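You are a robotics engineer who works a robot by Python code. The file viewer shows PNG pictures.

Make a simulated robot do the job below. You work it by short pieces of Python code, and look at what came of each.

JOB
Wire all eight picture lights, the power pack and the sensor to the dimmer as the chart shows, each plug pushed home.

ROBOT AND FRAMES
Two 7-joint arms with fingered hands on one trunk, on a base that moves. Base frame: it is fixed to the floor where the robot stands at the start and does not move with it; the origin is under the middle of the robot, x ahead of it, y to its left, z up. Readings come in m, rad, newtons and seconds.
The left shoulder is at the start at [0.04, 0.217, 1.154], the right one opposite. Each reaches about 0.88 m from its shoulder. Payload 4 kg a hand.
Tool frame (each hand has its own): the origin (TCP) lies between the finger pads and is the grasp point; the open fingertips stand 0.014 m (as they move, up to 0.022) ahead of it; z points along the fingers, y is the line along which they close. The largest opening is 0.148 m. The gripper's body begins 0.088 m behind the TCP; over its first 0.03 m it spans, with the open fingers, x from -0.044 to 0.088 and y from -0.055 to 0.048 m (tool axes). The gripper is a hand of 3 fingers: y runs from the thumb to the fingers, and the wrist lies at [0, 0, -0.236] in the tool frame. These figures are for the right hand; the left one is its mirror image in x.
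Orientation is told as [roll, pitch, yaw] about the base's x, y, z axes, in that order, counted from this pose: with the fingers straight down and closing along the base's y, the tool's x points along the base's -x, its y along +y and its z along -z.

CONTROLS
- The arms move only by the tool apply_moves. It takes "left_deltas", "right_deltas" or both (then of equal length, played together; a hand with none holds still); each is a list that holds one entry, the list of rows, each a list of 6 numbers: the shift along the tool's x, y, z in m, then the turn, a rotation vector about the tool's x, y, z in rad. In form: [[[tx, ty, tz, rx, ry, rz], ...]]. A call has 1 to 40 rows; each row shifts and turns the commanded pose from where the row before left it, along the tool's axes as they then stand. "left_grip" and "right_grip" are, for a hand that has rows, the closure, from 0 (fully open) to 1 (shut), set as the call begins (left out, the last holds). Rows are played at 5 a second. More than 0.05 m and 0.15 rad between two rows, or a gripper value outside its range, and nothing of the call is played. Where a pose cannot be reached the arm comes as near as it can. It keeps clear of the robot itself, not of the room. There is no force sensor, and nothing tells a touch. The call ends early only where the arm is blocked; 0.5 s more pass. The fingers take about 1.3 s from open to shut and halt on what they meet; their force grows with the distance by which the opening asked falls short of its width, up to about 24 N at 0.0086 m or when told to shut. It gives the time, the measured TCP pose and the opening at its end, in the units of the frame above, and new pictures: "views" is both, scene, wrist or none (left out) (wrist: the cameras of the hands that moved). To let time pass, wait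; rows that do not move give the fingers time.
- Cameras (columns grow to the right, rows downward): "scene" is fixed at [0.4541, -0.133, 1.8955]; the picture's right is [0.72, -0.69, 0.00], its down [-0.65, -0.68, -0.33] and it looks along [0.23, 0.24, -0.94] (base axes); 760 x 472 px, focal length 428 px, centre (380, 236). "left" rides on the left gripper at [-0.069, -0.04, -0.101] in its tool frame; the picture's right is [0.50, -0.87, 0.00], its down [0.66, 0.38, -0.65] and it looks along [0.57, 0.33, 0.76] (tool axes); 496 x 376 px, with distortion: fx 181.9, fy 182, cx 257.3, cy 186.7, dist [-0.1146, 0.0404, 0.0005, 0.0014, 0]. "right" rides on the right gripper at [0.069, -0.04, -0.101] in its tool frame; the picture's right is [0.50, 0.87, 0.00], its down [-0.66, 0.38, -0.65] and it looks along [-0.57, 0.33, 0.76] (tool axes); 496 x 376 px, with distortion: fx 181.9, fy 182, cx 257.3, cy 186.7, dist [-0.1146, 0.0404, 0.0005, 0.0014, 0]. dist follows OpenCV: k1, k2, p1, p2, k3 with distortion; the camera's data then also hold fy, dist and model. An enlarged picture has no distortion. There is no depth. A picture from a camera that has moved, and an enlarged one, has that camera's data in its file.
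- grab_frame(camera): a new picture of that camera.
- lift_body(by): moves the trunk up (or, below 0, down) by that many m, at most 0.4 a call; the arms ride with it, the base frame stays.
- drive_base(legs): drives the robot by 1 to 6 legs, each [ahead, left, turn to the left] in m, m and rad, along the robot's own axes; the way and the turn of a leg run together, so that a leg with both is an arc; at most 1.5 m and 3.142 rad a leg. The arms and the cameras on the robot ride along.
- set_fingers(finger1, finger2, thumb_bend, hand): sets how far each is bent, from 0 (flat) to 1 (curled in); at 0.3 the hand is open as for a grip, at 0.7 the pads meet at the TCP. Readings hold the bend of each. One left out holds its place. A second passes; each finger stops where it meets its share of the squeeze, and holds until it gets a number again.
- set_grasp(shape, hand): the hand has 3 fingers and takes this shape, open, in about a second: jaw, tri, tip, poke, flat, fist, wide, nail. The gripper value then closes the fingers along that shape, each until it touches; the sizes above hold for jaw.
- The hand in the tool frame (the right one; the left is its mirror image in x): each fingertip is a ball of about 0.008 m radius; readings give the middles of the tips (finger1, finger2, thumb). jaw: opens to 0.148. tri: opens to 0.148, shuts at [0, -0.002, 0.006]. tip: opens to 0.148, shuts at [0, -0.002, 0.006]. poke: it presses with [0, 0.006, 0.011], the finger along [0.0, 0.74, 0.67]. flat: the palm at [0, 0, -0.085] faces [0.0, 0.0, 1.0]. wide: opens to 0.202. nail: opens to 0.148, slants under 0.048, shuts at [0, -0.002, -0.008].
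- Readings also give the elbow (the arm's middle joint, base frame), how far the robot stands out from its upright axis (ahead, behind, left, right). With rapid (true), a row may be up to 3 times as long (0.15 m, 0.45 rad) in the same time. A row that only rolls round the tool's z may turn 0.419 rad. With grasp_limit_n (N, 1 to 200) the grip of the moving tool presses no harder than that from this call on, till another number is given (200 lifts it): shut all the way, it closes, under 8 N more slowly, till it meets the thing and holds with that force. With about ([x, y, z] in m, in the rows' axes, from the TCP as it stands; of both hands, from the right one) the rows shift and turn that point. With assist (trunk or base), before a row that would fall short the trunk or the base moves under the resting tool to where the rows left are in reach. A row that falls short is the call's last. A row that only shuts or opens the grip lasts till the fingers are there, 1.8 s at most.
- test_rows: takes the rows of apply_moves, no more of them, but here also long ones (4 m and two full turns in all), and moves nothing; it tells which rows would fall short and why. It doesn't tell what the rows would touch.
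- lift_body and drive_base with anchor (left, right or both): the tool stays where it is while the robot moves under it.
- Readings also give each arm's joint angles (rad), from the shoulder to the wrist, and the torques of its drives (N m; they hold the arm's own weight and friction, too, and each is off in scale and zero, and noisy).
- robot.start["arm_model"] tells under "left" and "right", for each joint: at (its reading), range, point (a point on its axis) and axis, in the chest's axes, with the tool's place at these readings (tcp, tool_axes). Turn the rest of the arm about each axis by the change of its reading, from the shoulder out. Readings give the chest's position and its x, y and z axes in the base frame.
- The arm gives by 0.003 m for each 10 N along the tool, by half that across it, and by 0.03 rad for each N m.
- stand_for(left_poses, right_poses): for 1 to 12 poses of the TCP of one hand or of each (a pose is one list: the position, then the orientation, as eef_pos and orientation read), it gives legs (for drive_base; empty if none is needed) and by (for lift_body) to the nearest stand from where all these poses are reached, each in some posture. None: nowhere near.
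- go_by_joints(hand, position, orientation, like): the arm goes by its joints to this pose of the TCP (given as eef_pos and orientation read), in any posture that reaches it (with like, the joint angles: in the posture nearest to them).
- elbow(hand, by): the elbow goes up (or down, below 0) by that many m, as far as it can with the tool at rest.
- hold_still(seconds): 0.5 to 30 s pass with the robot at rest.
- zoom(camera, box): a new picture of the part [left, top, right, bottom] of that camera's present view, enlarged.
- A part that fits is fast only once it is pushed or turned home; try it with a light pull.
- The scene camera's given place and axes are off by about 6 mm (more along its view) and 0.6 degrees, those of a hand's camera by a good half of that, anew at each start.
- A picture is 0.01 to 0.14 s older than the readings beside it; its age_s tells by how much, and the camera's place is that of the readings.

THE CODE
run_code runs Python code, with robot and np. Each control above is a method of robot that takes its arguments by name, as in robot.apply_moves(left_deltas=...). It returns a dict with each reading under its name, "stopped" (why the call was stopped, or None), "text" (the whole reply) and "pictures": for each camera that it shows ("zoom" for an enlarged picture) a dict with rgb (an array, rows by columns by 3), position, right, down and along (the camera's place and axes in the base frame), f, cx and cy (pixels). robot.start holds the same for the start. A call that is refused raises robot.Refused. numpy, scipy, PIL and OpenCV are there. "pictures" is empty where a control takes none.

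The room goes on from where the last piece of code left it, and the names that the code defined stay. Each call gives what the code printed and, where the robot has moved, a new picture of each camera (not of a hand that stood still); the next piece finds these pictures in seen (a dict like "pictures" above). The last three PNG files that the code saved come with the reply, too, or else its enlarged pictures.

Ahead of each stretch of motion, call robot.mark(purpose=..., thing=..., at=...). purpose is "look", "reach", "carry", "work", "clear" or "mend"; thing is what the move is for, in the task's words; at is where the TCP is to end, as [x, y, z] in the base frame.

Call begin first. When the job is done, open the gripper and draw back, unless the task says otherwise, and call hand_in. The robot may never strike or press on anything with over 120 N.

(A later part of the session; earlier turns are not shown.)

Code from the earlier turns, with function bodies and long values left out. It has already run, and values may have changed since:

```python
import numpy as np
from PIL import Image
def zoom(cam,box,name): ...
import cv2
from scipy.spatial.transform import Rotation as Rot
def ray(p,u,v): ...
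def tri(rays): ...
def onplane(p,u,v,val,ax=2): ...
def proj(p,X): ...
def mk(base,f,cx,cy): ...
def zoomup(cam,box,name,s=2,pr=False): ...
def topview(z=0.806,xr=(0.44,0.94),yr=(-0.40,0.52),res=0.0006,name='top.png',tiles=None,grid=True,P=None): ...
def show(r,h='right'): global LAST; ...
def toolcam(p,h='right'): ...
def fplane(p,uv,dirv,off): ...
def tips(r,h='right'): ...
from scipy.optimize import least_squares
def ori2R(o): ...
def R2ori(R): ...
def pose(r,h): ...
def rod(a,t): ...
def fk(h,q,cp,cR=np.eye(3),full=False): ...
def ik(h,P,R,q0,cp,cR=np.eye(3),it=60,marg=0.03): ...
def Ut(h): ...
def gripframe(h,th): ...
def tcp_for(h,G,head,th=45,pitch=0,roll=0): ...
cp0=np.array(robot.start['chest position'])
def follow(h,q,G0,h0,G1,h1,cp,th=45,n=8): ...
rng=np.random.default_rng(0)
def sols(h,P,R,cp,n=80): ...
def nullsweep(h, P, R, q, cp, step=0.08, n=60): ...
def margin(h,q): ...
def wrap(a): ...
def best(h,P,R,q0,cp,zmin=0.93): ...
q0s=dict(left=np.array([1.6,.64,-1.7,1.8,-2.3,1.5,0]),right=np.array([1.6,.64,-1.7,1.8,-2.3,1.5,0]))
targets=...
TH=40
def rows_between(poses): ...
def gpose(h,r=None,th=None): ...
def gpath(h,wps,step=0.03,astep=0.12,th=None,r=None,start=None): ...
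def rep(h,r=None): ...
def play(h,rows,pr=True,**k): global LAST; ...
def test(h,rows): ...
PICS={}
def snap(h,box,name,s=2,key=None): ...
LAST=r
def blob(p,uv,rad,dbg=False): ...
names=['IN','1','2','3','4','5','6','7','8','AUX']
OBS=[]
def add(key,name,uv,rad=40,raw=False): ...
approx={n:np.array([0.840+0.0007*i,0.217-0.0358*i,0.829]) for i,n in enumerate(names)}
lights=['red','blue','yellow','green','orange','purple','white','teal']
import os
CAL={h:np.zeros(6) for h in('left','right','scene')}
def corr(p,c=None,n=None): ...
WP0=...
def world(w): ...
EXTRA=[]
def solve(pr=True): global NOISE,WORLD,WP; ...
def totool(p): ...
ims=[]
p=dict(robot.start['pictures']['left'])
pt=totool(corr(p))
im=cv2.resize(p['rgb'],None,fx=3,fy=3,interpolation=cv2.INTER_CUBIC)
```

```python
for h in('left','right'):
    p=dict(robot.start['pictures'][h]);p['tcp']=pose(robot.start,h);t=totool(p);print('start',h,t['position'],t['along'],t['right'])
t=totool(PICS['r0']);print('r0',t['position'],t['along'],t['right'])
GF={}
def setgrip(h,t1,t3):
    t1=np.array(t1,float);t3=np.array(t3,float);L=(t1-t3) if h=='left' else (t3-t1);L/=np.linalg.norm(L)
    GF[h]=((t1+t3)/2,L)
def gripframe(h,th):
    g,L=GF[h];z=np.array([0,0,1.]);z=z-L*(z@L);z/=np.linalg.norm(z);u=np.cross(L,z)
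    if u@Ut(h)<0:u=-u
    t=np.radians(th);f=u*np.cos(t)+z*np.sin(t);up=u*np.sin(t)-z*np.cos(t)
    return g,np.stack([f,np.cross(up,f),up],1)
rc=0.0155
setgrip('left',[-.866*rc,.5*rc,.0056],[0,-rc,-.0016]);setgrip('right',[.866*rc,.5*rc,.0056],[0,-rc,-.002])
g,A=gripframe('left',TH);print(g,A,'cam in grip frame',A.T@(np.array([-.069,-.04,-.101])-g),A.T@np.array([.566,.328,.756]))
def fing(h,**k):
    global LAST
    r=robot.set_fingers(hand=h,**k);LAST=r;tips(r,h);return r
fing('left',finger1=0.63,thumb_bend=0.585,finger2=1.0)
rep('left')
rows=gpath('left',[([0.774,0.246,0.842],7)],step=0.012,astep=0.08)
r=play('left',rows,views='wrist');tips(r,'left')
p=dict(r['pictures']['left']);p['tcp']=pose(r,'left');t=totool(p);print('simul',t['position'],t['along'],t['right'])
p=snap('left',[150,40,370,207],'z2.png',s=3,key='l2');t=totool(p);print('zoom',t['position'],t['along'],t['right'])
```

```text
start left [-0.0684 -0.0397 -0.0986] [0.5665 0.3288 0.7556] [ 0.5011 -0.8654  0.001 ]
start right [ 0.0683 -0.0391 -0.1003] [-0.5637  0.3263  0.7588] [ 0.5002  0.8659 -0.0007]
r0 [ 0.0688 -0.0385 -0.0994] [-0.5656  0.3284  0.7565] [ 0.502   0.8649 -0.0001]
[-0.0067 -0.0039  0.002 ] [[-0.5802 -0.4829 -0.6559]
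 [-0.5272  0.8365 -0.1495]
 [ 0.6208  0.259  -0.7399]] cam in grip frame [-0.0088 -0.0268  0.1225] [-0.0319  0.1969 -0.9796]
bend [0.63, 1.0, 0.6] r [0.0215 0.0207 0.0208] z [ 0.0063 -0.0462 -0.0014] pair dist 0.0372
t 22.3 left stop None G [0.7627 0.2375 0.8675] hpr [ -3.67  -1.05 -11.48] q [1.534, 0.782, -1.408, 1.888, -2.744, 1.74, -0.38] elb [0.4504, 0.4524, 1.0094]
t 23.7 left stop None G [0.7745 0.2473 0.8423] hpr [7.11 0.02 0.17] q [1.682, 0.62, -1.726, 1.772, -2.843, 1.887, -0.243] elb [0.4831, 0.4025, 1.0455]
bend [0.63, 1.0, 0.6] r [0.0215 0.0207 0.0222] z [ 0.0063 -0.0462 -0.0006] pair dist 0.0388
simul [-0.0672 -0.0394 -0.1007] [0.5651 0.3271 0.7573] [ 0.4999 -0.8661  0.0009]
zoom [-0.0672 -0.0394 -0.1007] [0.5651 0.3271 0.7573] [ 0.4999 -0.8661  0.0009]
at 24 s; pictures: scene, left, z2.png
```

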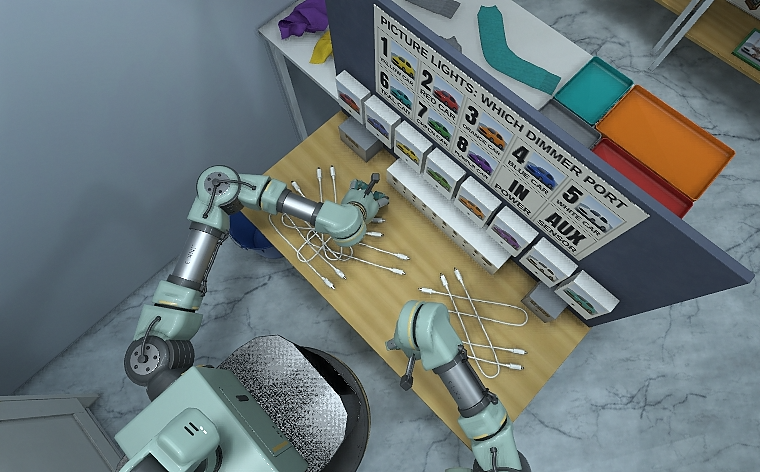

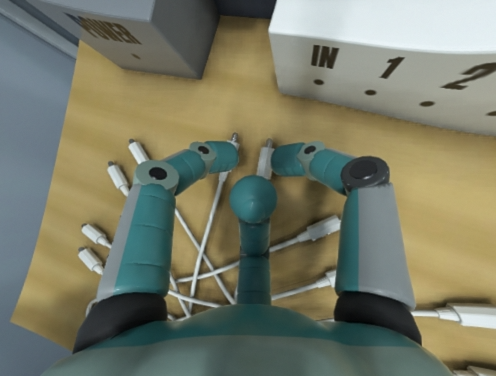

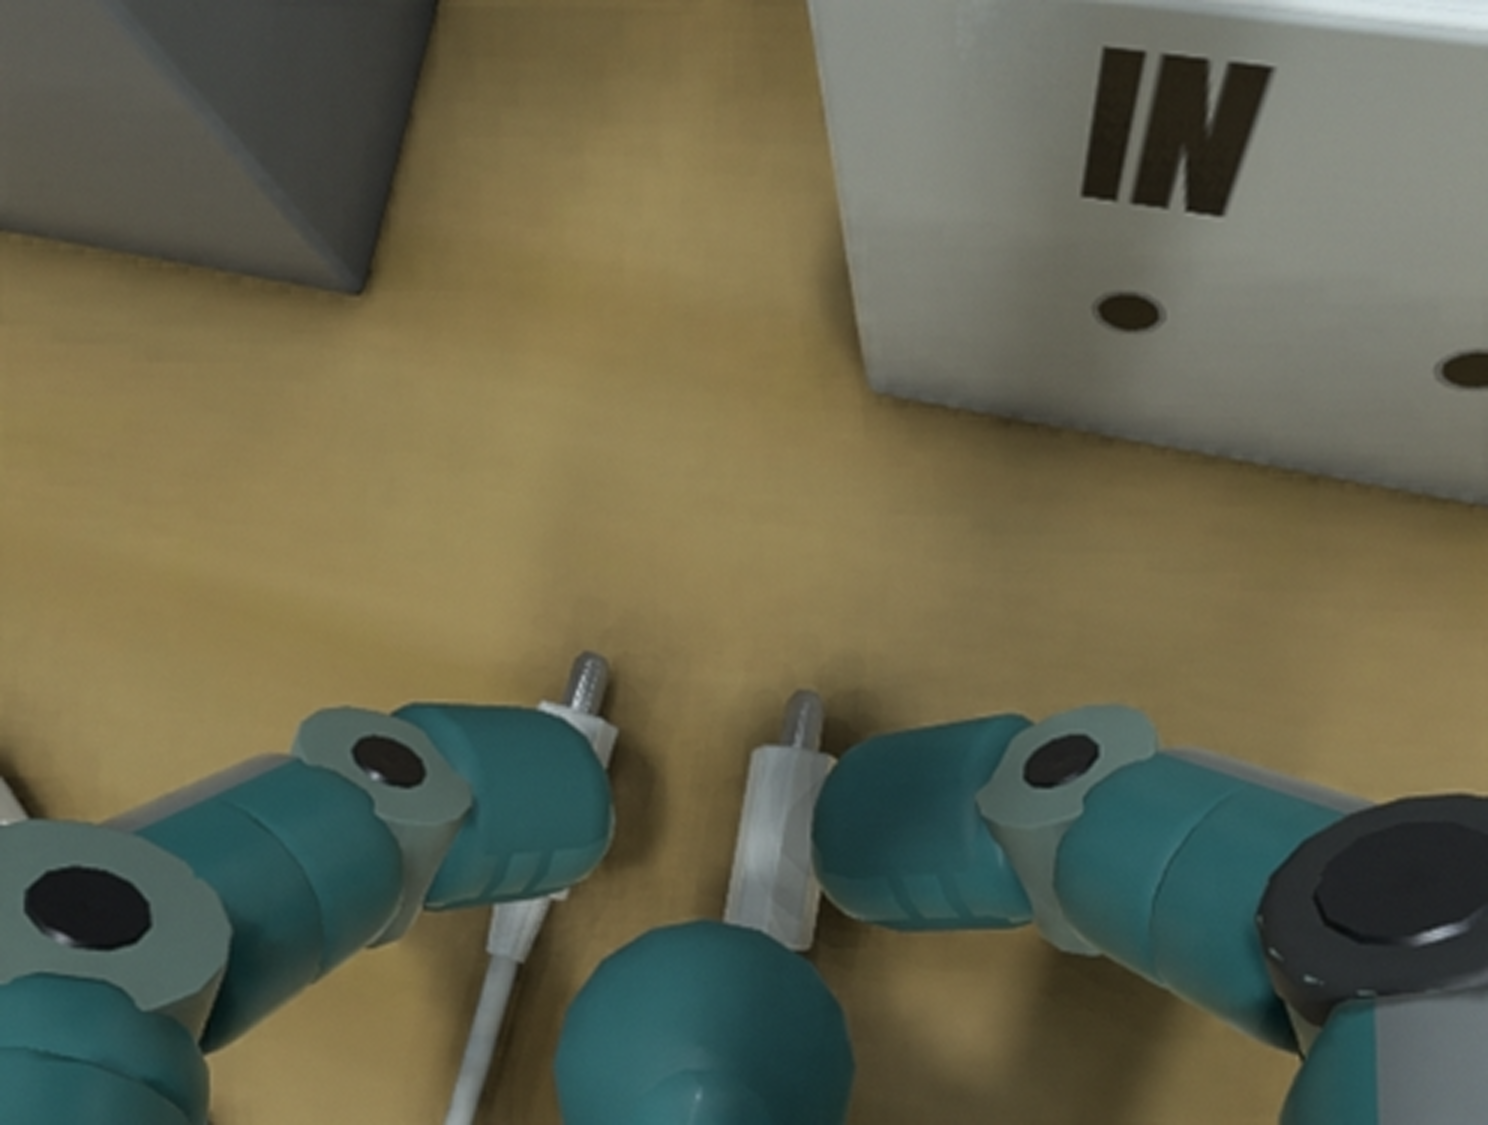

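```python
for dx,dy,dz in[(0.133,0,-0.14),(0.133,0,-0.22),(0.08,0,-0.18),(0.10,0,-0.24)]:
  for h in('left','right'):
    cp=cp0+[dx,dy,dz];o=''
    for n,(G,hd) in targets.items():
        m,q=best(h,*tcp_for(h,G,hd,40,0,0 if n[0] not in 'sL' else (-11 if h=='left' else 11)),q0s[h],cp,zmin=0.9)
        if m>-5:o+=' %s:%.2f'%(n,m)
    print(dx,dz,h,o)
rows=gpath('left',[([0.774,0.246,0.812],7)],step=0.012);test('left',rows)
```

```text
0.133 -0.14 left  A1:0.36 A2:0.35 B1:0.37 B2:0.32 C1:0.29 C2:0.34 D1:0.50 D2:0.43 E1:0.53 E2:0.37 F1:0.25 F2:0.12 J1:0.16 J2:0.14 s0.38:0.60 s0.22:0.50 s0.10:0.52 s0.00:0.44 s-0.10:0.18 L0.42:0.76 L0.21:0.64 L0.00:0.40
0.133 -0.14 right  H1:0.81 H2:0.69 G1:0.14 G2:0.09 I1:0.40 I2:0.36 J1:0.43 J2:0.41 s0.10:0.16 s0.00:0.43 s-0.10:0.51 s-0.28:0.50 L0.00:0.39 L-0.10:0.62 L-0.31:0.63
0.133 -0.22 left  A1:0.35 A2:0.36 B1:0.39 B2:0.37 C1:0.39 C2:0.41 D1:0.59 D2:0.49 E1:0.59 E2:0.46 F1:0.26 F2:0.12 J1:0.16 J2:0.14 s0.38:0.64 s0.22:0.58 s0.10:0.57 s0.00:0.45 s-0.10:0.16 L0.42:0.75 L0.21:0.69 L0.00:0.35
0.133 -0.22 right  H1:0.89 H2:0.75 G1:0.10 G2:0.11 I1:0.39 I2:0.39 J1:0.35 J2:0.36 s0.10:0.15 s0.00:0.44 s-0.10:0.57 s-0.28:0.60 L0.00:0.33 L-0.10:0.60 L-0.31:0.73
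0.08 -0.18 left  A1:0.38 A2:0.36 B1:0.41 B2:0.39 C1:0.40 C2:0.42 D1:0.72 D2:0.68 E1:0.74 E2:0.64 F1:0.45 F2:0.30 J1:0.13 J2:0.13 s0.38:0.71 s0.22:0.62 s0.10:0.61 s0.00:0.37 L0.42:0.61 L0.21:0.72
0.08 -0.18 right  H1:0.92 H2:0.86 G1:0.26 G2:0.14 I1:0.40 I2:0.40 J1:0.40 J2:0.40 s0.00:0.35 s-0.10:0.60 s-0.28:0.63 L-0.10:0.47 L-0.31:0.76
0.1 -0.24 left  A1:0.34 A2:0.35 B1:0.39 B2:0.39 C1:0.47 C2:0.48 D1:0.75 D2:0.63 E1:0.74 E2:0.60 F1:0.39 F2:0.25 J1:0.14 J2:0.13 s0.38:0.72 s0.22:0.64 s0.10:0.64 s0.00:0.40 L0.42:0.65 L0.21:0.74
0.1 -0.24 right  H1:0.94 H2:0.91 G1:0.17 G2:0.11 I1:0.41 I2:0.38 J1:0.36 J2:0.32 s0.00:0.39 s-0.10:0.63 s-0.28:0.63 L-0.10:0.49 L-0.31:0.74
3 rows: every row is in reach
left fingertips at the last pose, as now bent (base frame): [[0.772, 0.265, 0.814], [0.755, 0.231, 0.856], [0.779, 0.227, 0.813]]
at 24 s; pictures: scene
```

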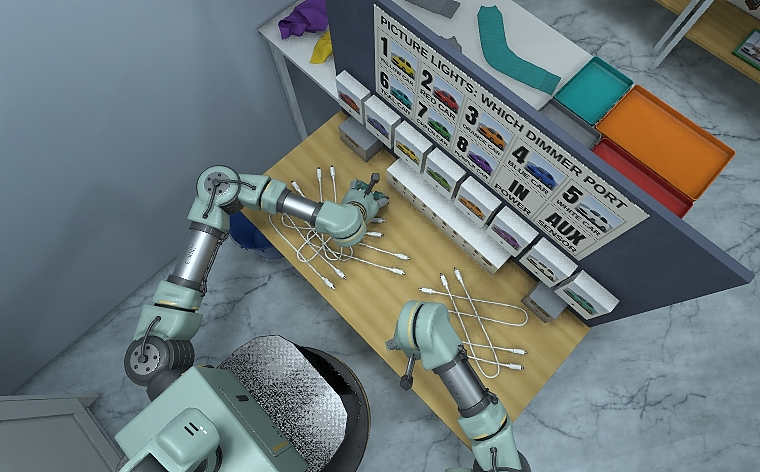

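```python
DIM=dict(Lb=0.026,w=0.012,Lp=0.010,rp=0.0025,Ls=0.010,dil=0.0)
def plugparts(D,roll=0):
    a=np.radians(22.5+45*np.arange(8)+roll);Rb=D['w']/2/np.cos(np.pi/8)
    ring=lambda x,r,a:np.stack([np.full(len(a),x),r*np.cos(a),r*np.sin(a)],1)
    b=np.linspace(0,2*np.pi,16,endpoint=False)
    body=np.vstack([ring(0,Rb,a),ring(-D['Lb'],Rb,a)])
    pin=np.vstack([ring(0,D['rp'],b)]+[ring(D['Lp']-D['rp']+D['rp']*np.sin(t),D['rp']*np.cos(t)+1e-6,b) for t in np.linspace(0,np.pi/2,5)])
    boot=np.vstack([ring(-D['Lb'],.0037,b),ring(-D['Lb']-D['Ls'],.0026,b)])
    return [body,pin,boot]
def hulls(p,F,Rp,D=None,roll=0):
    out=[]
    for V in plugparts(D or DIM,roll):
        uv=proj(p,V@Rp.T+F);idx=cv2.convexHull(uv.astype(np.float32),returnPoints=False)[:,0];out.append(uv[idx])
    return out
def sdf(H,px):
    best=None
    for P in H:
        e=np.roll(P,-1,0)-P;l=np.linalg.norm(e,axis=1);k=l>1e-3;P=P[k];n=np.stack([e[k,1],-e[k,0]],1)/l[k,None]
        if ((P.mean(0)-P[0])@n[0])>0:n=-n
        d=(px@n.T-(P*n).sum(1)).max(1);best=d if best is None else np.minimum(best,d)
    return best
def segment(p):
    im=cv2.GaussianBlur(p['rgb'].astype(np.float32),(0,0),1.0);R,G,B=im[...,0],im[...,1],im[...,2];S_=R+G+B+1
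    s=(R-B)/S_;seg=np.clip((0.145-s)/0.11,0,1)
    teal=((G-R)/S_>0.055).astype(np.uint8);teal=cv2.morphologyEx(teal,cv2.MORPH_OPEN,np.ones((5,5),np.uint8));teal=cv2.dilate(teal,np.ones((13,13),np.uint8))
    return seg,teal==0
def hpr(h,p=0,r=0):return Rot.from_euler('ZYX',[h,p,r],degrees=True).as_matrix()
def fitplug(p,x0,free=(0,1,3),dims=(),scales=(0.003,0.0012,0.0005,0.0003),pri=None):
    """x=[Fx,Fy,Fz,head,pitch,roll], F = middle of the body's front face; p = corrected picture"""
    seg,ok=segment(p);x=np.array(x0,float);D=dict(DIM);free=list(free);sc=np.array([1e-3]*3+[2,2,10])
    mpp=np.linalg.norm(x[:3]-p['position'])/p['f']
    for s in scales:
        H=hulls(p,x[:3],hpr(x[3],x[4]),D,x[5]);allp=np.vstack(H);w=s/mpp;m=int(2.5*w+3)
        u0,v0=np.maximum(allp.min(0)-m,0).astype(int);u1,v1=np.minimum(allp.max(0)+m,[seg.shape[1]-1,seg.shape[0]-1]).astype(int)
        st=max(1,int(w/2));U,V=np.meshgrid(np.arange(u0,u1,st),np.arange(v0,v1,st));U,V=U.ravel(),V.ravel();px=np.stack([U,V],1)+.5
        k=(np.abs(sdf(H,px))<2.5*w+2)&ok[V,U]
        rear=proj(p,x[:3]+hpr(x[3],x[4])@[-D['Lb']-D['Ls']+.002,0,0])[0];fr=proj(p,x[:3])[0];k&=((px-rear)@(fr-rear))>0
        px=px[k];sg=cv2.GaussianBlur(seg,(0,0),max(w*0.6,.5))[V[k],U[k]]
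        def res(y):
            xx=x.copy();xx[free]+=y[:len(free)]*sc[free];DD=dict(D)
            for i,n in enumerate(dims):DD[n]=D[n]+y[len(free)+i]*1e-3
            e=1/(1+np.exp(np.clip((sdf(hulls(p,xx[:3],hpr(xx[3],xx[4]),DD,xx[5]),px)-DD['dil']/mpp)/(0.45*w+.3),-30,30)))-sg
            return np.r_[e,0.02*y]
        r_=least_squares(res,np.zeros(len(free)+len(dims)),loss='soft_l1',f_scale=0.2,diff_step=None,max_nfev=25,jac=lambda y:np.stack([(res(y+0.03*e)-res(y-0.03*e))/0.06 for e in np.eye(len(y))],1))
        x[free]+=r_.x[:len(free)]*sc[free]
        for i,n in enumerate(dims):D[n]+=r_.x[len(free)+i]*1e-3
    return x,D,float(np.sqrt(np.mean(r_.fun**2)))
def draw(p,x,im=None,D=None,col=(255,0,0)):
    im=p['rgb'].copy() if im is None else im
    for P in hulls(p,x[:3],hpr(x[3],x[4]),D,x[5]):cv2.polylines(im,[((P-.5)*16).astype(np.int32)],True,col,1,cv2.LINE_AA,4)
    return im
def crop(im,c,w=400,h=300):
    u=int(np.clip(c[0],w,im.shape[1]-w));v=int(np.clip(c[1],h,im.shape[0]-h));return im[max(v-h,0):v+h,max(u-w,0):u+w]
add('l2','IN',(1129,312),55);add('l2','pcorner',(362,293),raw=True);add('l2','C2pin',(806,708),raw=True);add('l2','C1pin',(590,669),raw=True)
solve()
ZT=WP['z']-WP['h'];print('table',ZT)
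p=corr(PICS['l0']);im=None
for k,hd in(('C1',0),('C2',7)):
    x,D,e=fitplug(p,np.r_[WORLD[k+'pin']-[.0075,0,0],hd,0,0],dims=('Lb','w','Lp','rp'));print(k,x,D,e);im=draw(p,x,im,D)
a=cv2.resize(crop(im,(650,560),200,150),None,fx=2,fy=2)
p=corr(PICS['l2']);x,D,e=fitplug(p,x);print(x,e);Image.fromarray(np.hstack([a,crop(draw(p,x),(720,830),300,300)])).save('z1.png')
```

```text
l2 IN [1128.4  312.4] 1790; cost 15.7 n 190
{'x': (np.float64(0.848), np.float64(1.6)), 'y': (np.float64(0.2228), np.float64(1.4)), 'z': (np.float64(0.8294), np.float64(1.6)), 'yaw': (np.float64(0.0119), np.float64(2.7)), 'pitch': (np.float64(0.0361), np.float64(0.1)), 'ypow': (np.float64(0.1685), np.float64(0.7)), 'ysen': (np.float64(-0.4935), np.float64(1.9)), 'lx': (np.float64(0.0357), np.float64(0.4)), 'ly': (np.float64(0.2059), np.float64(0.9)), 'lp': (np.float64(0.1053), np.float64(0.4)), 'lz': (np.float64(0.0925), np.float64(0.5)), 'h': (np.float64(0.0271), np.float64(0.6)), 'pc': (np.float64(0.1129), np.float64(0.6)), 'pdx': (np.float64(0.0001), np.float64(0.3)), 'pdz': (np.float64(-0.0), np.float64(0.4)), 'sdx': (np.float64(0.0), np.float64(0.3)), 'sdz': (np.float64(0.0), np.float64(0.5)), 'wx': (np.float64(0.0691), np.float64(0.7)), 'C2x': (np.float64(0.8015), np.float64(1.5)), 'C2y': (np.float64(0.2495), np.float64(1.5)), 'C1x': (np.float64(0.7993), np.float64(1.5)), 'C1y': (np.float64(0.2809), np.float64(1.5))}
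left [ 0.0017 -0.0008  0.0016 -0.0021  0.0027 -0.0005] [1.4 1.4 1.5 3.  1.3 2.6]
right [-0.0025 -0.0002  0.0022 -0.001  -0.0018  0.0027] [1.8 1.6 1.7 2.9 2.6 2.4]
scene [-0.0017 -0.0031 -0.0012  0.0028 -0.0013  0.0086] [2.9 3.  4.  2.6 2.4 2.7]
{'l0': np.float64(1.5), 'l0b': np.float64(0.3), 'l1': np.float64(1.6), 'r0': np.float64(0.2), 'l1b': np.float64(0.3), 'l1c': np.float64(0.2), 'l0c': np.float64(0.5), 's0': np.float64(2.1), 's1': np.float64(0.4), 's2': np.float64(0.2), 's3': np.float64(0.2), 'l2': np.float64(1.8)}
table 0.8023607971834518
C1 [ 0.7921  0.281   0.8084 -0.5628  0.      0.    ] {'Lb': np.float64(0.02573866113599795), 'w': np.float64(0.011836974207425542), 'Lp': np.float64(0.008489899504994831), 'rp': np.float64(0.0022910207808394126), 'Ls': 0.01, 'dil': 0.0} 0.1646203217268784
C2 [0.7945 0.2491 0.8084 7.5168 0.     0.    ] {'Lb': np.float64(0.025506999810128043), 'w': np.float64(0.012329461710977216), 'Lp': np.float64(0.008206971511001806), 'rp': np.float64(0.0021096034822968737), 'Ls': 0.01, 'dil': 0.0} 0.18178595985015053
[0.7939 0.2478 0.8084 6.9753 0.     0.    ] 0.1962175834699399
at 24 s; pictures: z1.png
```

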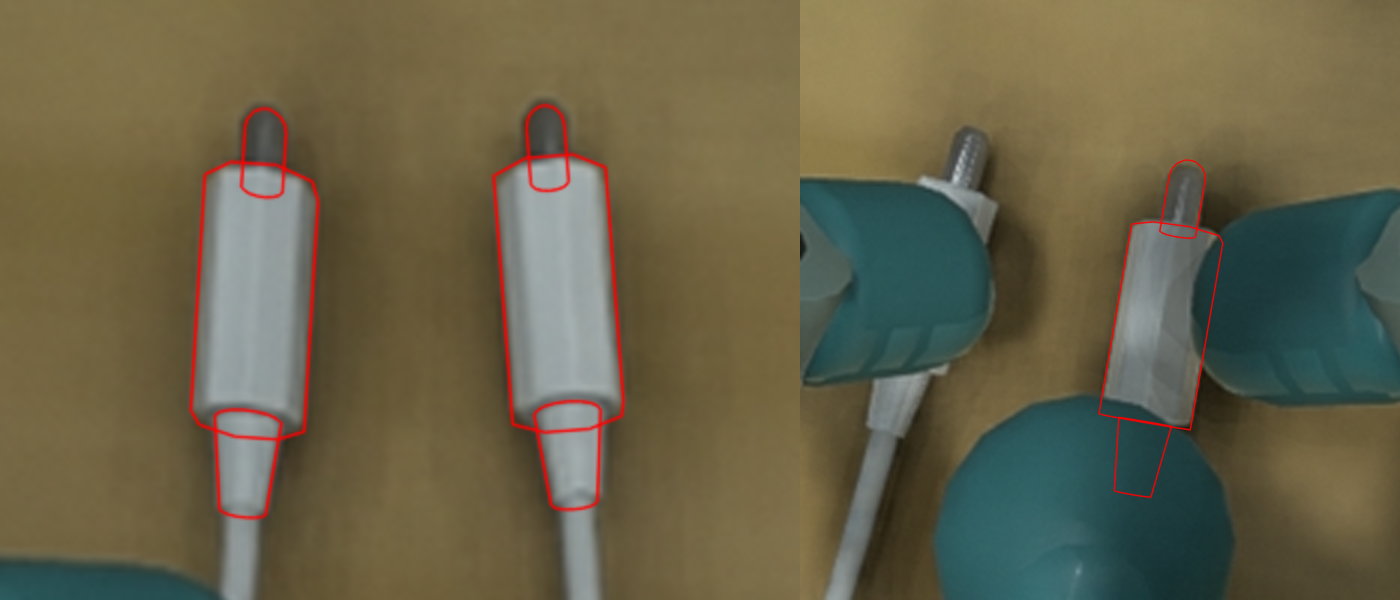

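```python
DIM.update(Lb=0.0258,w=0.012,Lp=0.0088,rp=0.0024)
NOM={}
def nominal(h):
    L=[totool(p) for p in PICS.values() if p['hand']==h];s=dict(robot.start['pictures'][h]);s['tcp']=pose(robot.start,h);L.append(totool(s))
    L=list({tuple(np.round(t['position'],5)):t for t in L}.values())
    d={k:np.mean([t[k] for t in L],0) for k in('position','right','down','along')};d['hand']=h;NOM[h]=d;return d
print(nominal('left'),nominal('right'))
def toolpic(p,c=None):
    d=dict(p);d.update(NOM[p['hand']]);return corr(d,c)
TIPOBS=[('l0',0,(594,778),1),('l0',2,(782,833),-1),('l0',1,(712.5,1020),0),('l2',0,(614,808),1),('l2',2,(813,833),-1),('l2',1,(705,1070),0),('l1',0,(599,778),1)]
def tipres(w,C):
    o=[]
    for k,i,uv,sg in TIPOBS:
        p=PICS[k];pt=toolpic(p,C[p['hand']]);t=p['tips'][i];d=(t-pt['position'])@pt['along']
        o+=list((proj(pt,t+sg*0.008*pt['right'])[0]-uv)*d/p['f']/np.array([0.0005,0.0008]))
    return np.array(o)
EXTRA[:]=[tipres]
import inspect
src_solve=None
solve();print(tipres(WP,CAL).round(1));print({k[1:]:(v*1000).round(1) for k,v in NOISE.items()})
ZT=WP['z']-WP['h'];print('table',ZT)
def fused(p):
    """picture whose pose is the mean of the camera's own place and the TCP reading, with the mount correction"""
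    P,R=p['tcp'];n=NOM[p['hand']];d=dict(p)
    d['position']=(np.array(p['position'])+P+R@n['position'])/2
    for k in('right','down','along'):d[k]=(np.array(p[k])+R@n[k])/2
    return corr(d)
def tcp_of(pc):
    pt=toolpic(pc);Rc=np.stack([pc[k] for k in('right','down','along')],1);Rt=np.stack([pt[k] for k in('right','down','along')],1)
    R=Rc@Rt.T;return pc['position']-R@pt['position'],R
def gof(pc,th=None):
    P,R=tcp_of(pc);g,A=gripframe(pc['hand'],th or TH);return P+R@g,Rot.from_matrix(R@A).as_euler('ZYX',degrees=True)
p=fused(PICS['l2']);x[2]=ZT+.006;x,D,e=fitplug(p,x);print(x,e,gof(p))
```

```text
{'position': array([-0.0682, -0.0392, -0.0995]), 'right': array([ 0.5006, -0.8657,  0.0006]), 'down': array([ 0.6549,  0.3783, -0.6542]), 'along': array([0.5661, 0.3279, 0.7563]), 'hand': 'left'} {'position': array([ 0.0686, -0.0388, -0.0998]), 'right': array([ 0.5011,  0.8654, -0.0004]), 'down': array([-0.6557,  0.3794, -0.6527]), 'along': array([-0.5646,  0.3273,  0.7576]), 'hand': 'right'}
cost 22.8 n 204
{'x': (np.float64(0.8444), np.float64(0.7)), 'y': (np.float64(0.2219), np.float64(0.4)), 'z': (np.float64(0.8298), np.float64(1.5)), 'yaw': (np.float64(0.0114), np.float64(2.6)), 'pitch': (np.float64(0.0361), np.float64(0.1)), 'ypow': (np.float64(0.1682), np.float64(0.7)), 'ysen': (np.float64(-0.4925), np.float64(1.8)), 'lx': (np.float64(0.0358), np.float64(0.4)), 'ly': (np.float64(0.2056), np.float64(0.9)), 'lp': (np.float64(0.1051), np.float64(0.4)), 'lz': (np.float64(0.0922), np.float64(0.4)), 'h': (np.float64(0.0271), np.float64(0.6)), 'pc': (np.float64(0.1127), np.float64(0.6)), 'pdx': (np.float64(0.0002), np.float64(0.3)), 'pdz': (np.float64(-0.0001), np.float64(0.4)), 'sdx': (np.float64(0.0), np.float64(0.3)), 'sdz': (np.float64(0.0), np.float64(0.5)), 'wx':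 (np.float64(0.0691), np.float64(0.7)), 'C2x': (np.float64(0.7981), np.float64(0.6)), 'C2y': (np.float64(0.2486), np.float64(0.5)), 'C1x': (np.float64(0.7959), np.float64(0.6)), 'C1y': (np.float64(0.2799), np.float64(0.5))}
left [ 0.0023  0.0027  0.0017 -0.0018  0.0027  0.    ] [0.2 0.5 1.2 3.  1.3 2.6]
right [-0.0016 -0.0015  0.0005  0.0004 -0.0007  0.0032] [1.4 1.5 1.5 2.7 2.4 2.4]
scene [-0.0024 -0.0023 -0.0005  0.0014 -0.0024  0.0096] [2.8 2.9 3.7 2.5 2.4 2.7]
{'l0': np.float64(1.6), 'l0b': np.float64(0.3), 'l1': np.float64(1.5), 'r0': np.float64(0.2), 'l1b': np.float64(0.3), 'l1c': np.float64(0.2), 'l0c': np.float64(0.4), 's0': np.float64(2.0), 's1': np.float64(0.4), 's2': np.float64(0.2), 's3': np.float64(0.2), 'l2': np.float64(2.1)}
[ 0.1 -0.9 -0.2  1.3  0.1  0.9 -1.3 -0.4  0.6  0.4 -0.2  1.2  0.9 -0.7]
{(np.float64(0.6973), np.float64(0.2446), np.float64(1.025)): array([ 0.1, -0.3,  0.2,  0.2, -0.6, -0.6]), (np.float64(0.7524), np.float64(0.2372), np.float64(0.9915)): array([-0.6, -0.3, -0.6, -0.3,  0.9, -0. ]), (np.float64(0.7681), np.float64(0.2188), np.float64(0.9632)): array([ 0.4,  1.1,  0.3, -0. , -0.3,  0.8]), (np.float64(0.4982), np.float64(-0.1485), np.float64(1.0551)): array([ 0. , -0. , -0. ,  0.2,  0.1, -0.2])}
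table 0.8026967935215477
[0.7914 0.2467 0.8087 6.864  0.     0.    ] 0.11519137120486832 (array([0.7741, 0.2468, 0.8424]), array([ 7.1229, -0.0294,  0.1731]))
at 24 s; pictures: none, as the robot has not moved
```

```python
def start_of(p): return gof(p)
GB=0.0175
def dirv(hd): return np.array([np.cos(np.radians(hd)),np.sin(np.radians(hd)),0])
Gt=x[:3]-GB*dirv(x[3]);Gt[2]=ZT+0.0075
robot.mark(purpose='reach',thing='plug for the IN port',at=list(tcp_for('left',Gt,x[3],TH)[0]))
rows=gpath('left',[(Gt+[0,0,.008],x[3],0,0,0.012),(Gt,x[3],0,0,0.004)],start=gof(p))
r=play('left',rows);tips(r,'left');print(Gt,r['left_joint torques'])
p=fused(snap('left',[150,40,370,207],None,s=3,key='l3'));print(gof(p))
x1,D,e=fitplug(p,x);print(x1,e);Image.fromarray(draw(p,x1)).save('z1.png')
```

```text
t 25.0 left stop None G [0.7746 0.2443 0.8094] hpr [ 6.56 -0.25 -0.16] q [1.684, 0.604, -1.852, 1.775, -2.812, 1.756, -0.091] elb [0.4814, 0.3991, 1.0467]
bend [0.63, 1.0, 0.6] r [0.0215 0.0207 0.0222] z [ 0.0063 -0.0462 -0.0006] pair dist 0.0388
[0.7741 0.2446 0.8102] [17.35, 0.56, 6.63, -1.33, -0.5, -0.29, 0.19]
(array([0.7743, 0.2439, 0.81  ]), array([ 6.5579, -0.2287, -0.2147]))
[0.7916 0.2469 0.8087 7.1718 0.     0.    ] 0.2591687291779312
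at 25 s; pictures: scene, left, z1.png
```

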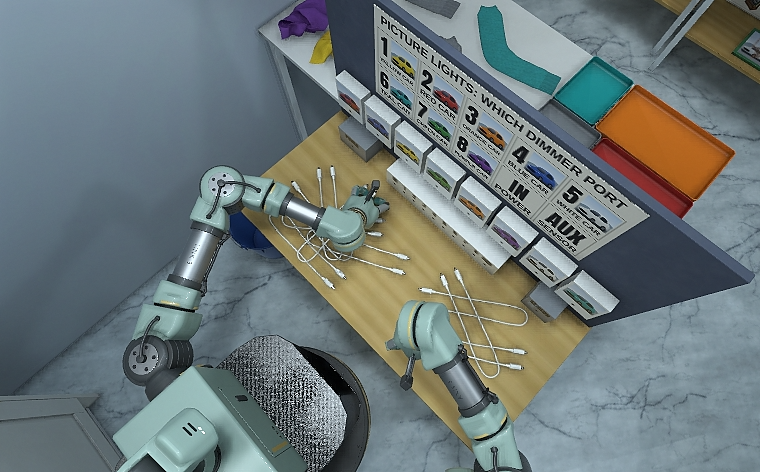

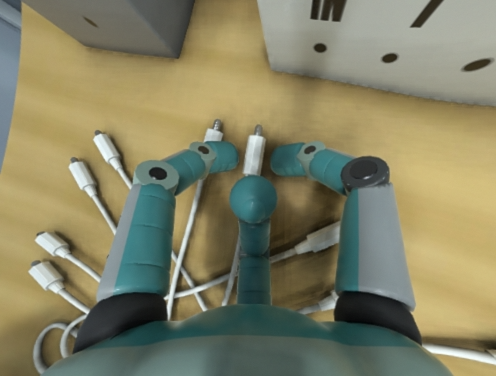

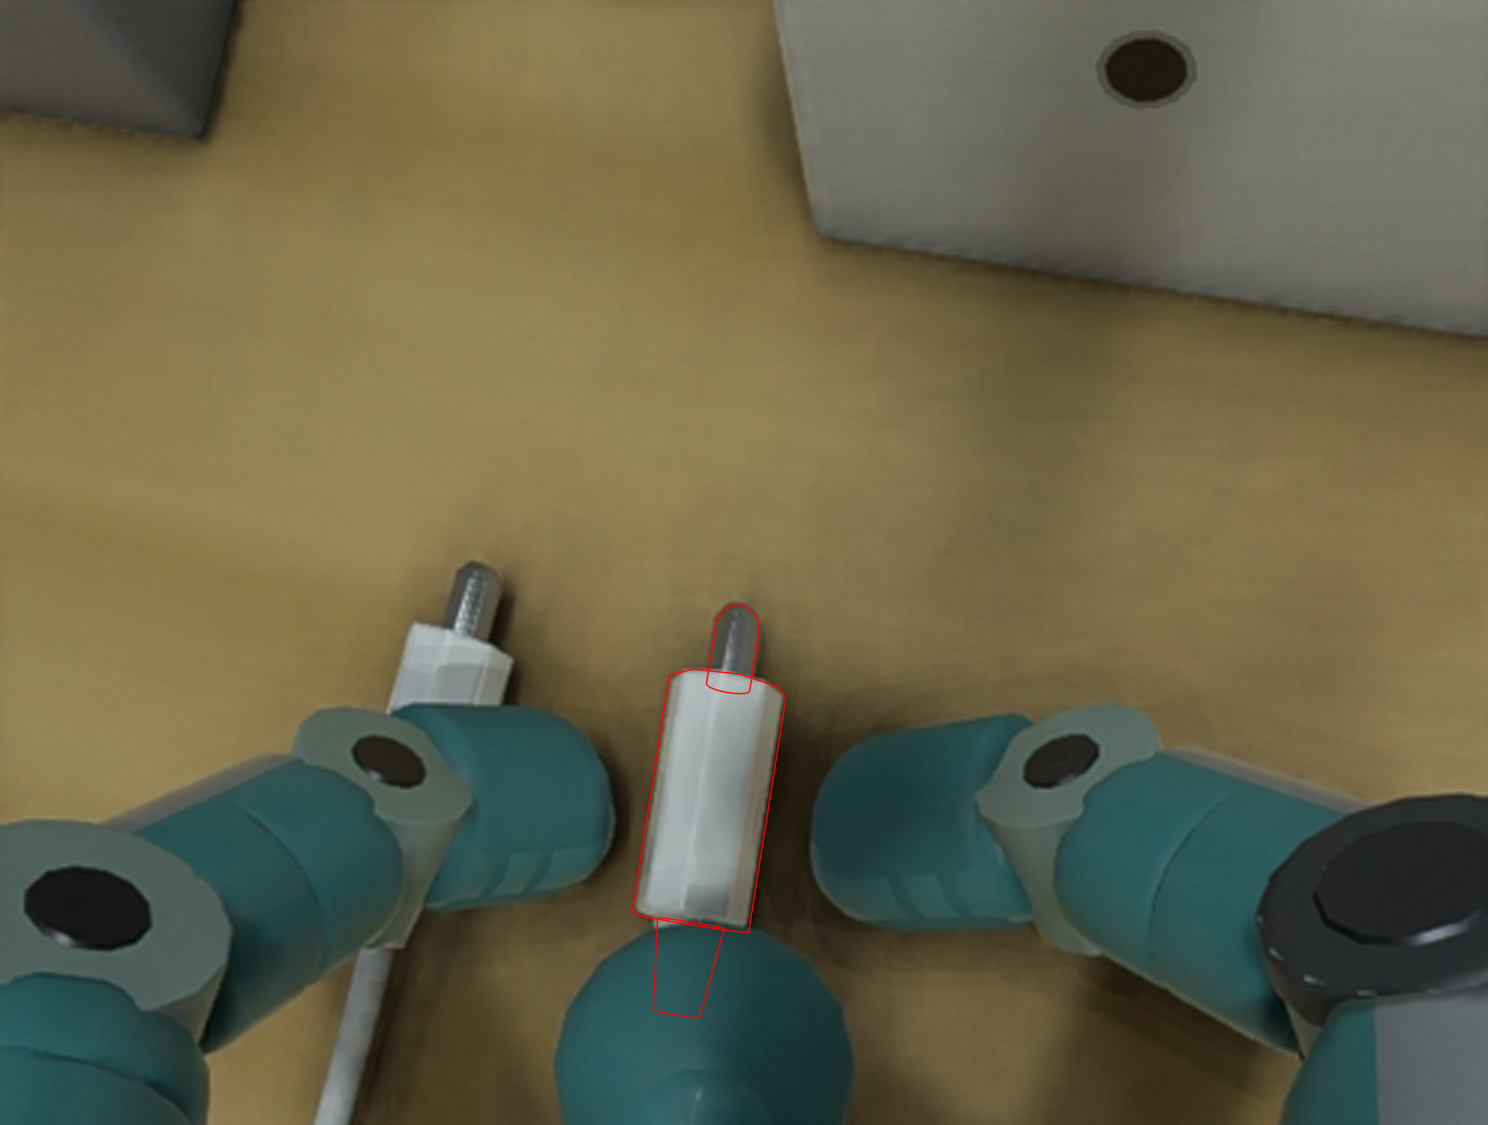

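```python
def autoholes(key,which=None,mind=0.0):
    p=PICS[key];pc=fused(p) if p['hand']!='scene' else corr(p);got=[]
    for n in (which or names+lights+['POWER','SENSOR']):
        X=WORLD[n];d=(X-pc['position'])@pc['along']
        if d<0.03:continue
        uv=proj(pc,X)[0];H,W=p['rgb'].shape[:2]
        a=np.linspace(0,6.28,20);ring=proj(pc,X+0.0033*np.stack([0*a,np.cos(a),np.sin(a)],1));ext=np.abs(ring-uv).max();area=cv2.contourArea(ring.astype(np.float32))
        if not(ext+4<uv[0]<W-ext-4 and ext+4<uv[1]<H-ext-4) or area<25:continue
        b=blob(p,uv,int(ext*1.5+0.002/d*p['f']))
        if b is None or not 0.6<b[1]/area<1.5 or np.linalg.norm(b[0]-uv)*d/p['f']>0.004:continue
        got.append((n,b[0]))
    return got
snap('left',[280,0,496,164],None,s=2,key='l3b')
for n,uv in autoholes('l3b'):OBS.append(('l3b',n,uv));print(n,uv)
add('l3','pcorner',(204,139),raw=True);add('l3','C2pin',(737,627),raw=True);add('l3','C1pin',(475,586),raw=True)
r=fing('left',finger1=0.72,thumb_bend=0.70);rep('left');print(r['left_joint torques'],r['left_finger_gap'])
p=fused(snap('left',[150,40,370,207],None,s=3,key='l4'));print(gof(p))
x2,D,e=fitplug(p,x1);print(x2,e);Image.fromarray(crop(draw(p,x2),(710,800))).save('z1.png')
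```

```text
IN [197.7588 227.1401]
1 [514.6612 264.5496]
2 [884.6713 307.954 ]
bend [0.64, 1.0, 0.74] r [0.0195 0.0207 0.0035] z [ 0.0084 -0.0462  0.0012] pair dist 0.0235
t 26.6 left stop None G [0.775  0.2425 0.8155] hpr [ 6.56 -0.6  -0.21] q [1.689, 0.602, -1.848, 1.773, -2.812, 1.759, -0.094] elb [0.4828, 0.399, 1.0476]
[12.72, 1.44, 3.62, -0.89, 1.06, 0.77, 0.17] 0.007
(array([0.7753, 0.2428, 0.8151]), array([ 6.6328, -0.5601, -0.1801]))
[ 0.7863  0.2549  0.8087 19.1206  0.      0.    ] 0.20075501254520345
at 27 s; pictures: scene, left, z1.png
```

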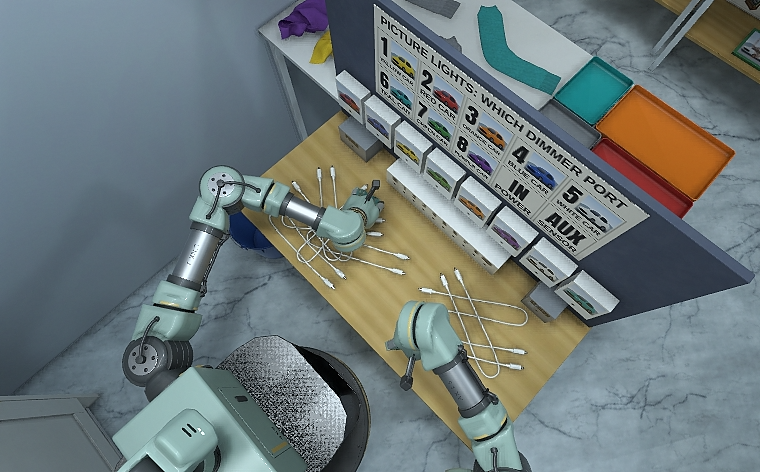

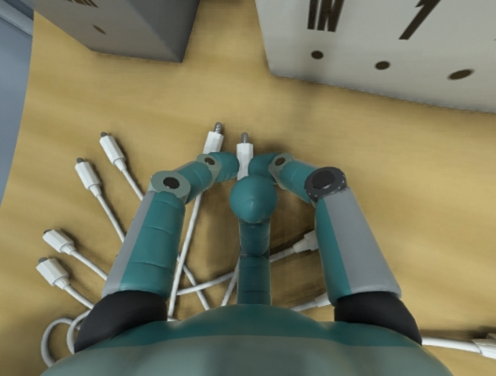

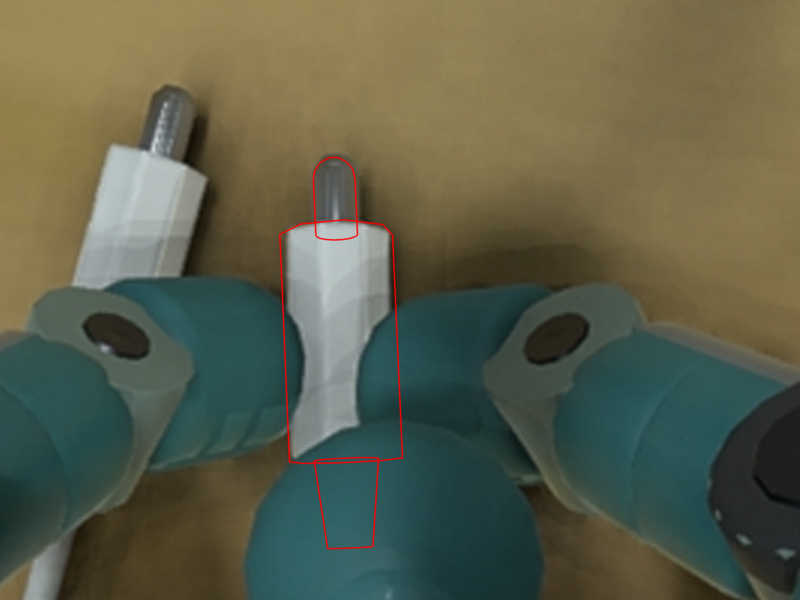

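```python
def tipsw(pc,h):
    P,R=tcp_of(pc);return pc['tips']@R.T+P
print(r['left_fingertips']);print(tipsw(p,'left'),ZT)
print('before',tipsw(fused(PICS['l3']),'left'))
Rp=hpr(x2[3]);print('tips in plug frame',(tipsw(p,'left')-x2[:3])@Rp)
snap('left',[280,0,496,164],None,s=2,key='l4b')
for n,uv in autoholes('l4b'):OBS.append(('l4b',n,uv));print(n,uv)
solve(False);print({k[1:]:(v*1000).round(1) for k,v in NOISE.items()},CAL,WP['z']-WP['h'],WP['h'])
a=snap('left',[215,120,290,190],'z1.png',s=2)
b=snap('scene',[335,165,415,225],'z2.png',s=1)
r=robot.grab_frame(camera='left');print(r['text'])
```

```text
[[-0.0103, 0.0165, 0.0084], [-0.0177, -0.0108, -0.0462], [-0.0002, -0.0035, 0.0012]]
[[0.7683 0.2625 0.8096]
 [0.7566 0.2277 0.8589]
 [0.7713 0.2392 0.8114]] 0.8026967935215477
before [[0.7737 0.2632 0.8122]
 [0.7559 0.2289 0.8539]
 [0.7805 0.2251 0.8102]]
tips in plug frame [[-0.0145  0.0131  0.0009]
 [-0.037  -0.016   0.0502]
 [-0.0194 -0.0099  0.0027]]
IN [183.4377 261.0358]
1 [480.4413 299.2689]
2 [824.265  343.1698]
{(np.float64(0.6973), np.float64(0.2446), np.float64(1.025)): array([ 0.2, -0.4,  0.3,  0.1, -0.8, -1. ]), (np.float64(0.7524), np.float64(0.2372), np.float64(0.9915)): array([-0.5, -0.5, -0.4, -0.6,  0.8, -0.5]), (np.float64(0.7679), np.float64(0.217), np.float64(0.9314)): array([ 0.2,  0.7, -0.4,  1.4,  0.6,  0.7]), (np.float64(0.7681), np.float64(0.2188), np.float64(0.9632)): array([ 0.6,  0.6,  0.3, -0.2, -0.3,  0.9]), (np.float64(0.7686), np.float64(0.2164), np.float64(0.9355)): array([-0.5, -0.1,  0.2, -0.7, -0.3, -0. ]), (np.float64(0.4982), np.float64(-0.1485), np.float64(1.0551)): array([ 0. , -0. , -0. ,  0.2,  0.1, -0.3])} {'left': array([ 0.0022,  0.0026,  0.0026, -0.0011,  0.0029,  0.0008]), 'right': array([-0.0015, -0.0017,  0.001 ,  0.0008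, -0.001 ,  0.0041]), 'scene': array([-0.0025, -0.0024,  0.0005,  0.0012, -0.0022,  0.0107])} 0.801628582062157 0.027651165457190444
taken
at 27 s; pictures: z1.png, z2.png
```

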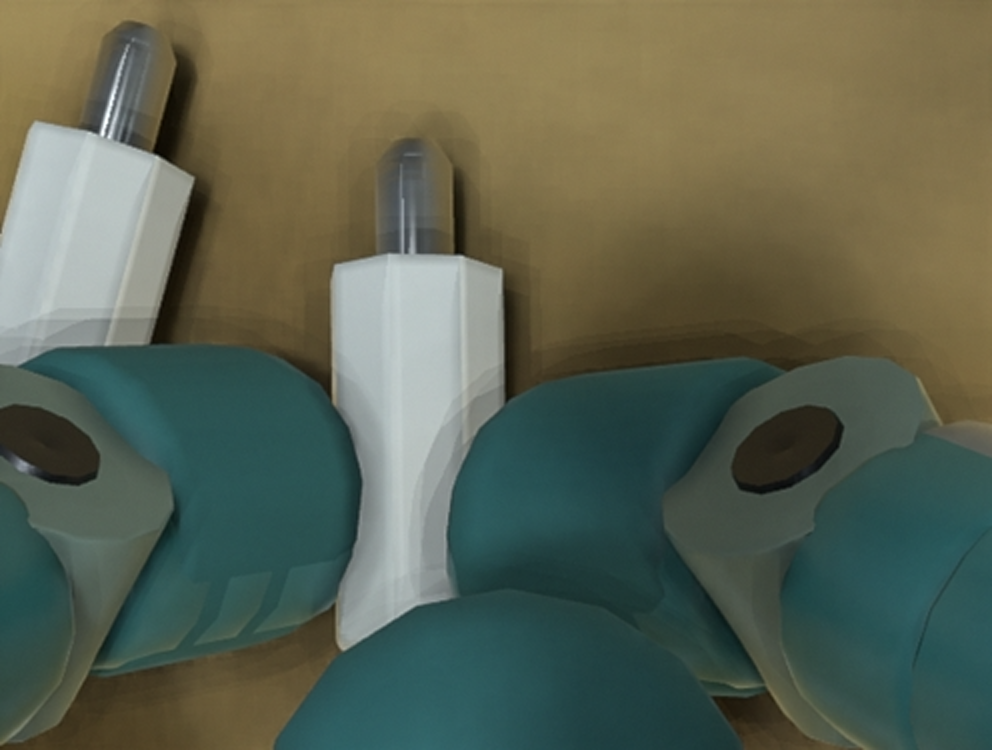

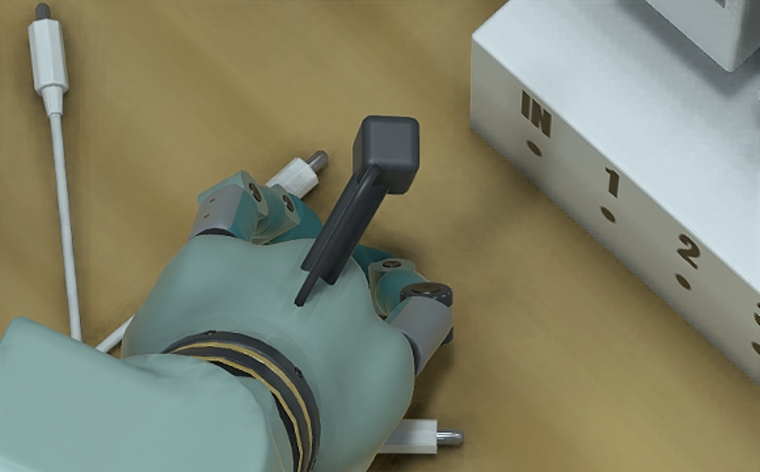

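```python
ZT=WP['z']-WP['h']
def shift(h,d,step=0.008,pr=True,**k):
    P,R=pose(LAST,h);d=np.array(d,float);n=max(1,int(np.ceil(np.linalg.norm(d)/step-1e-9)))
    return play(h,[[float(v) for v in np.r_[R.T@d/n,0,0,0]] for _ in range(n)],pr=pr,**k)
robot.mark(purpose='carry',thing='plug to the IN port',at=[0.82,0.222,0.83])
r=shift('left',[0,0,0.02],0.005);tips(r,'left');print(r['left_fingertips'],r['left_joint torques'])
p=fused(snap('left',[190,90,320,190],None,s=2,key='l5'));print(gof(p))
x3=x2.copy();x3[2]+=0.019
x3,D,e=fitplug(p,x3);print(x3,e);Image.fromarray(draw(p,x3)).save('z1.png')
b=snap('scene',[335,165,415,225],'z2.png',s=1)
```

```text
t 28.5 left stop None G [0.7729 0.245  0.8297] hpr [ 6.79 -0.08 -0.13] q [1.813, 0.583, -1.965, 1.778, -2.683, 1.686, -0.031] elb [0.4821, 0.3942, 1.0771]
bend [0.65, 1.0, 0.73] r [0.0173 0.0207 0.0043] z [ 0.0085 -0.0462  0.0023] pair dist 0.022
[[-0.0089, 0.0148, 0.0085], [-0.0177, -0.0108, -0.0462], [0.0001, -0.0043, 0.0023]] [17.63, 0.45, 6.65, -1.81, -0.54, -0.26, 0.12]
(array([0.7731, 0.2445, 0.8299]), array([ 6.8259, -0.0806, -0.1567]))
[ 0.7831  0.2547  0.8277 21.4814  0.      0.    ] 0.3338578238650122
at 29 s; pictures: scene, left, z1.png, z2.png
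```

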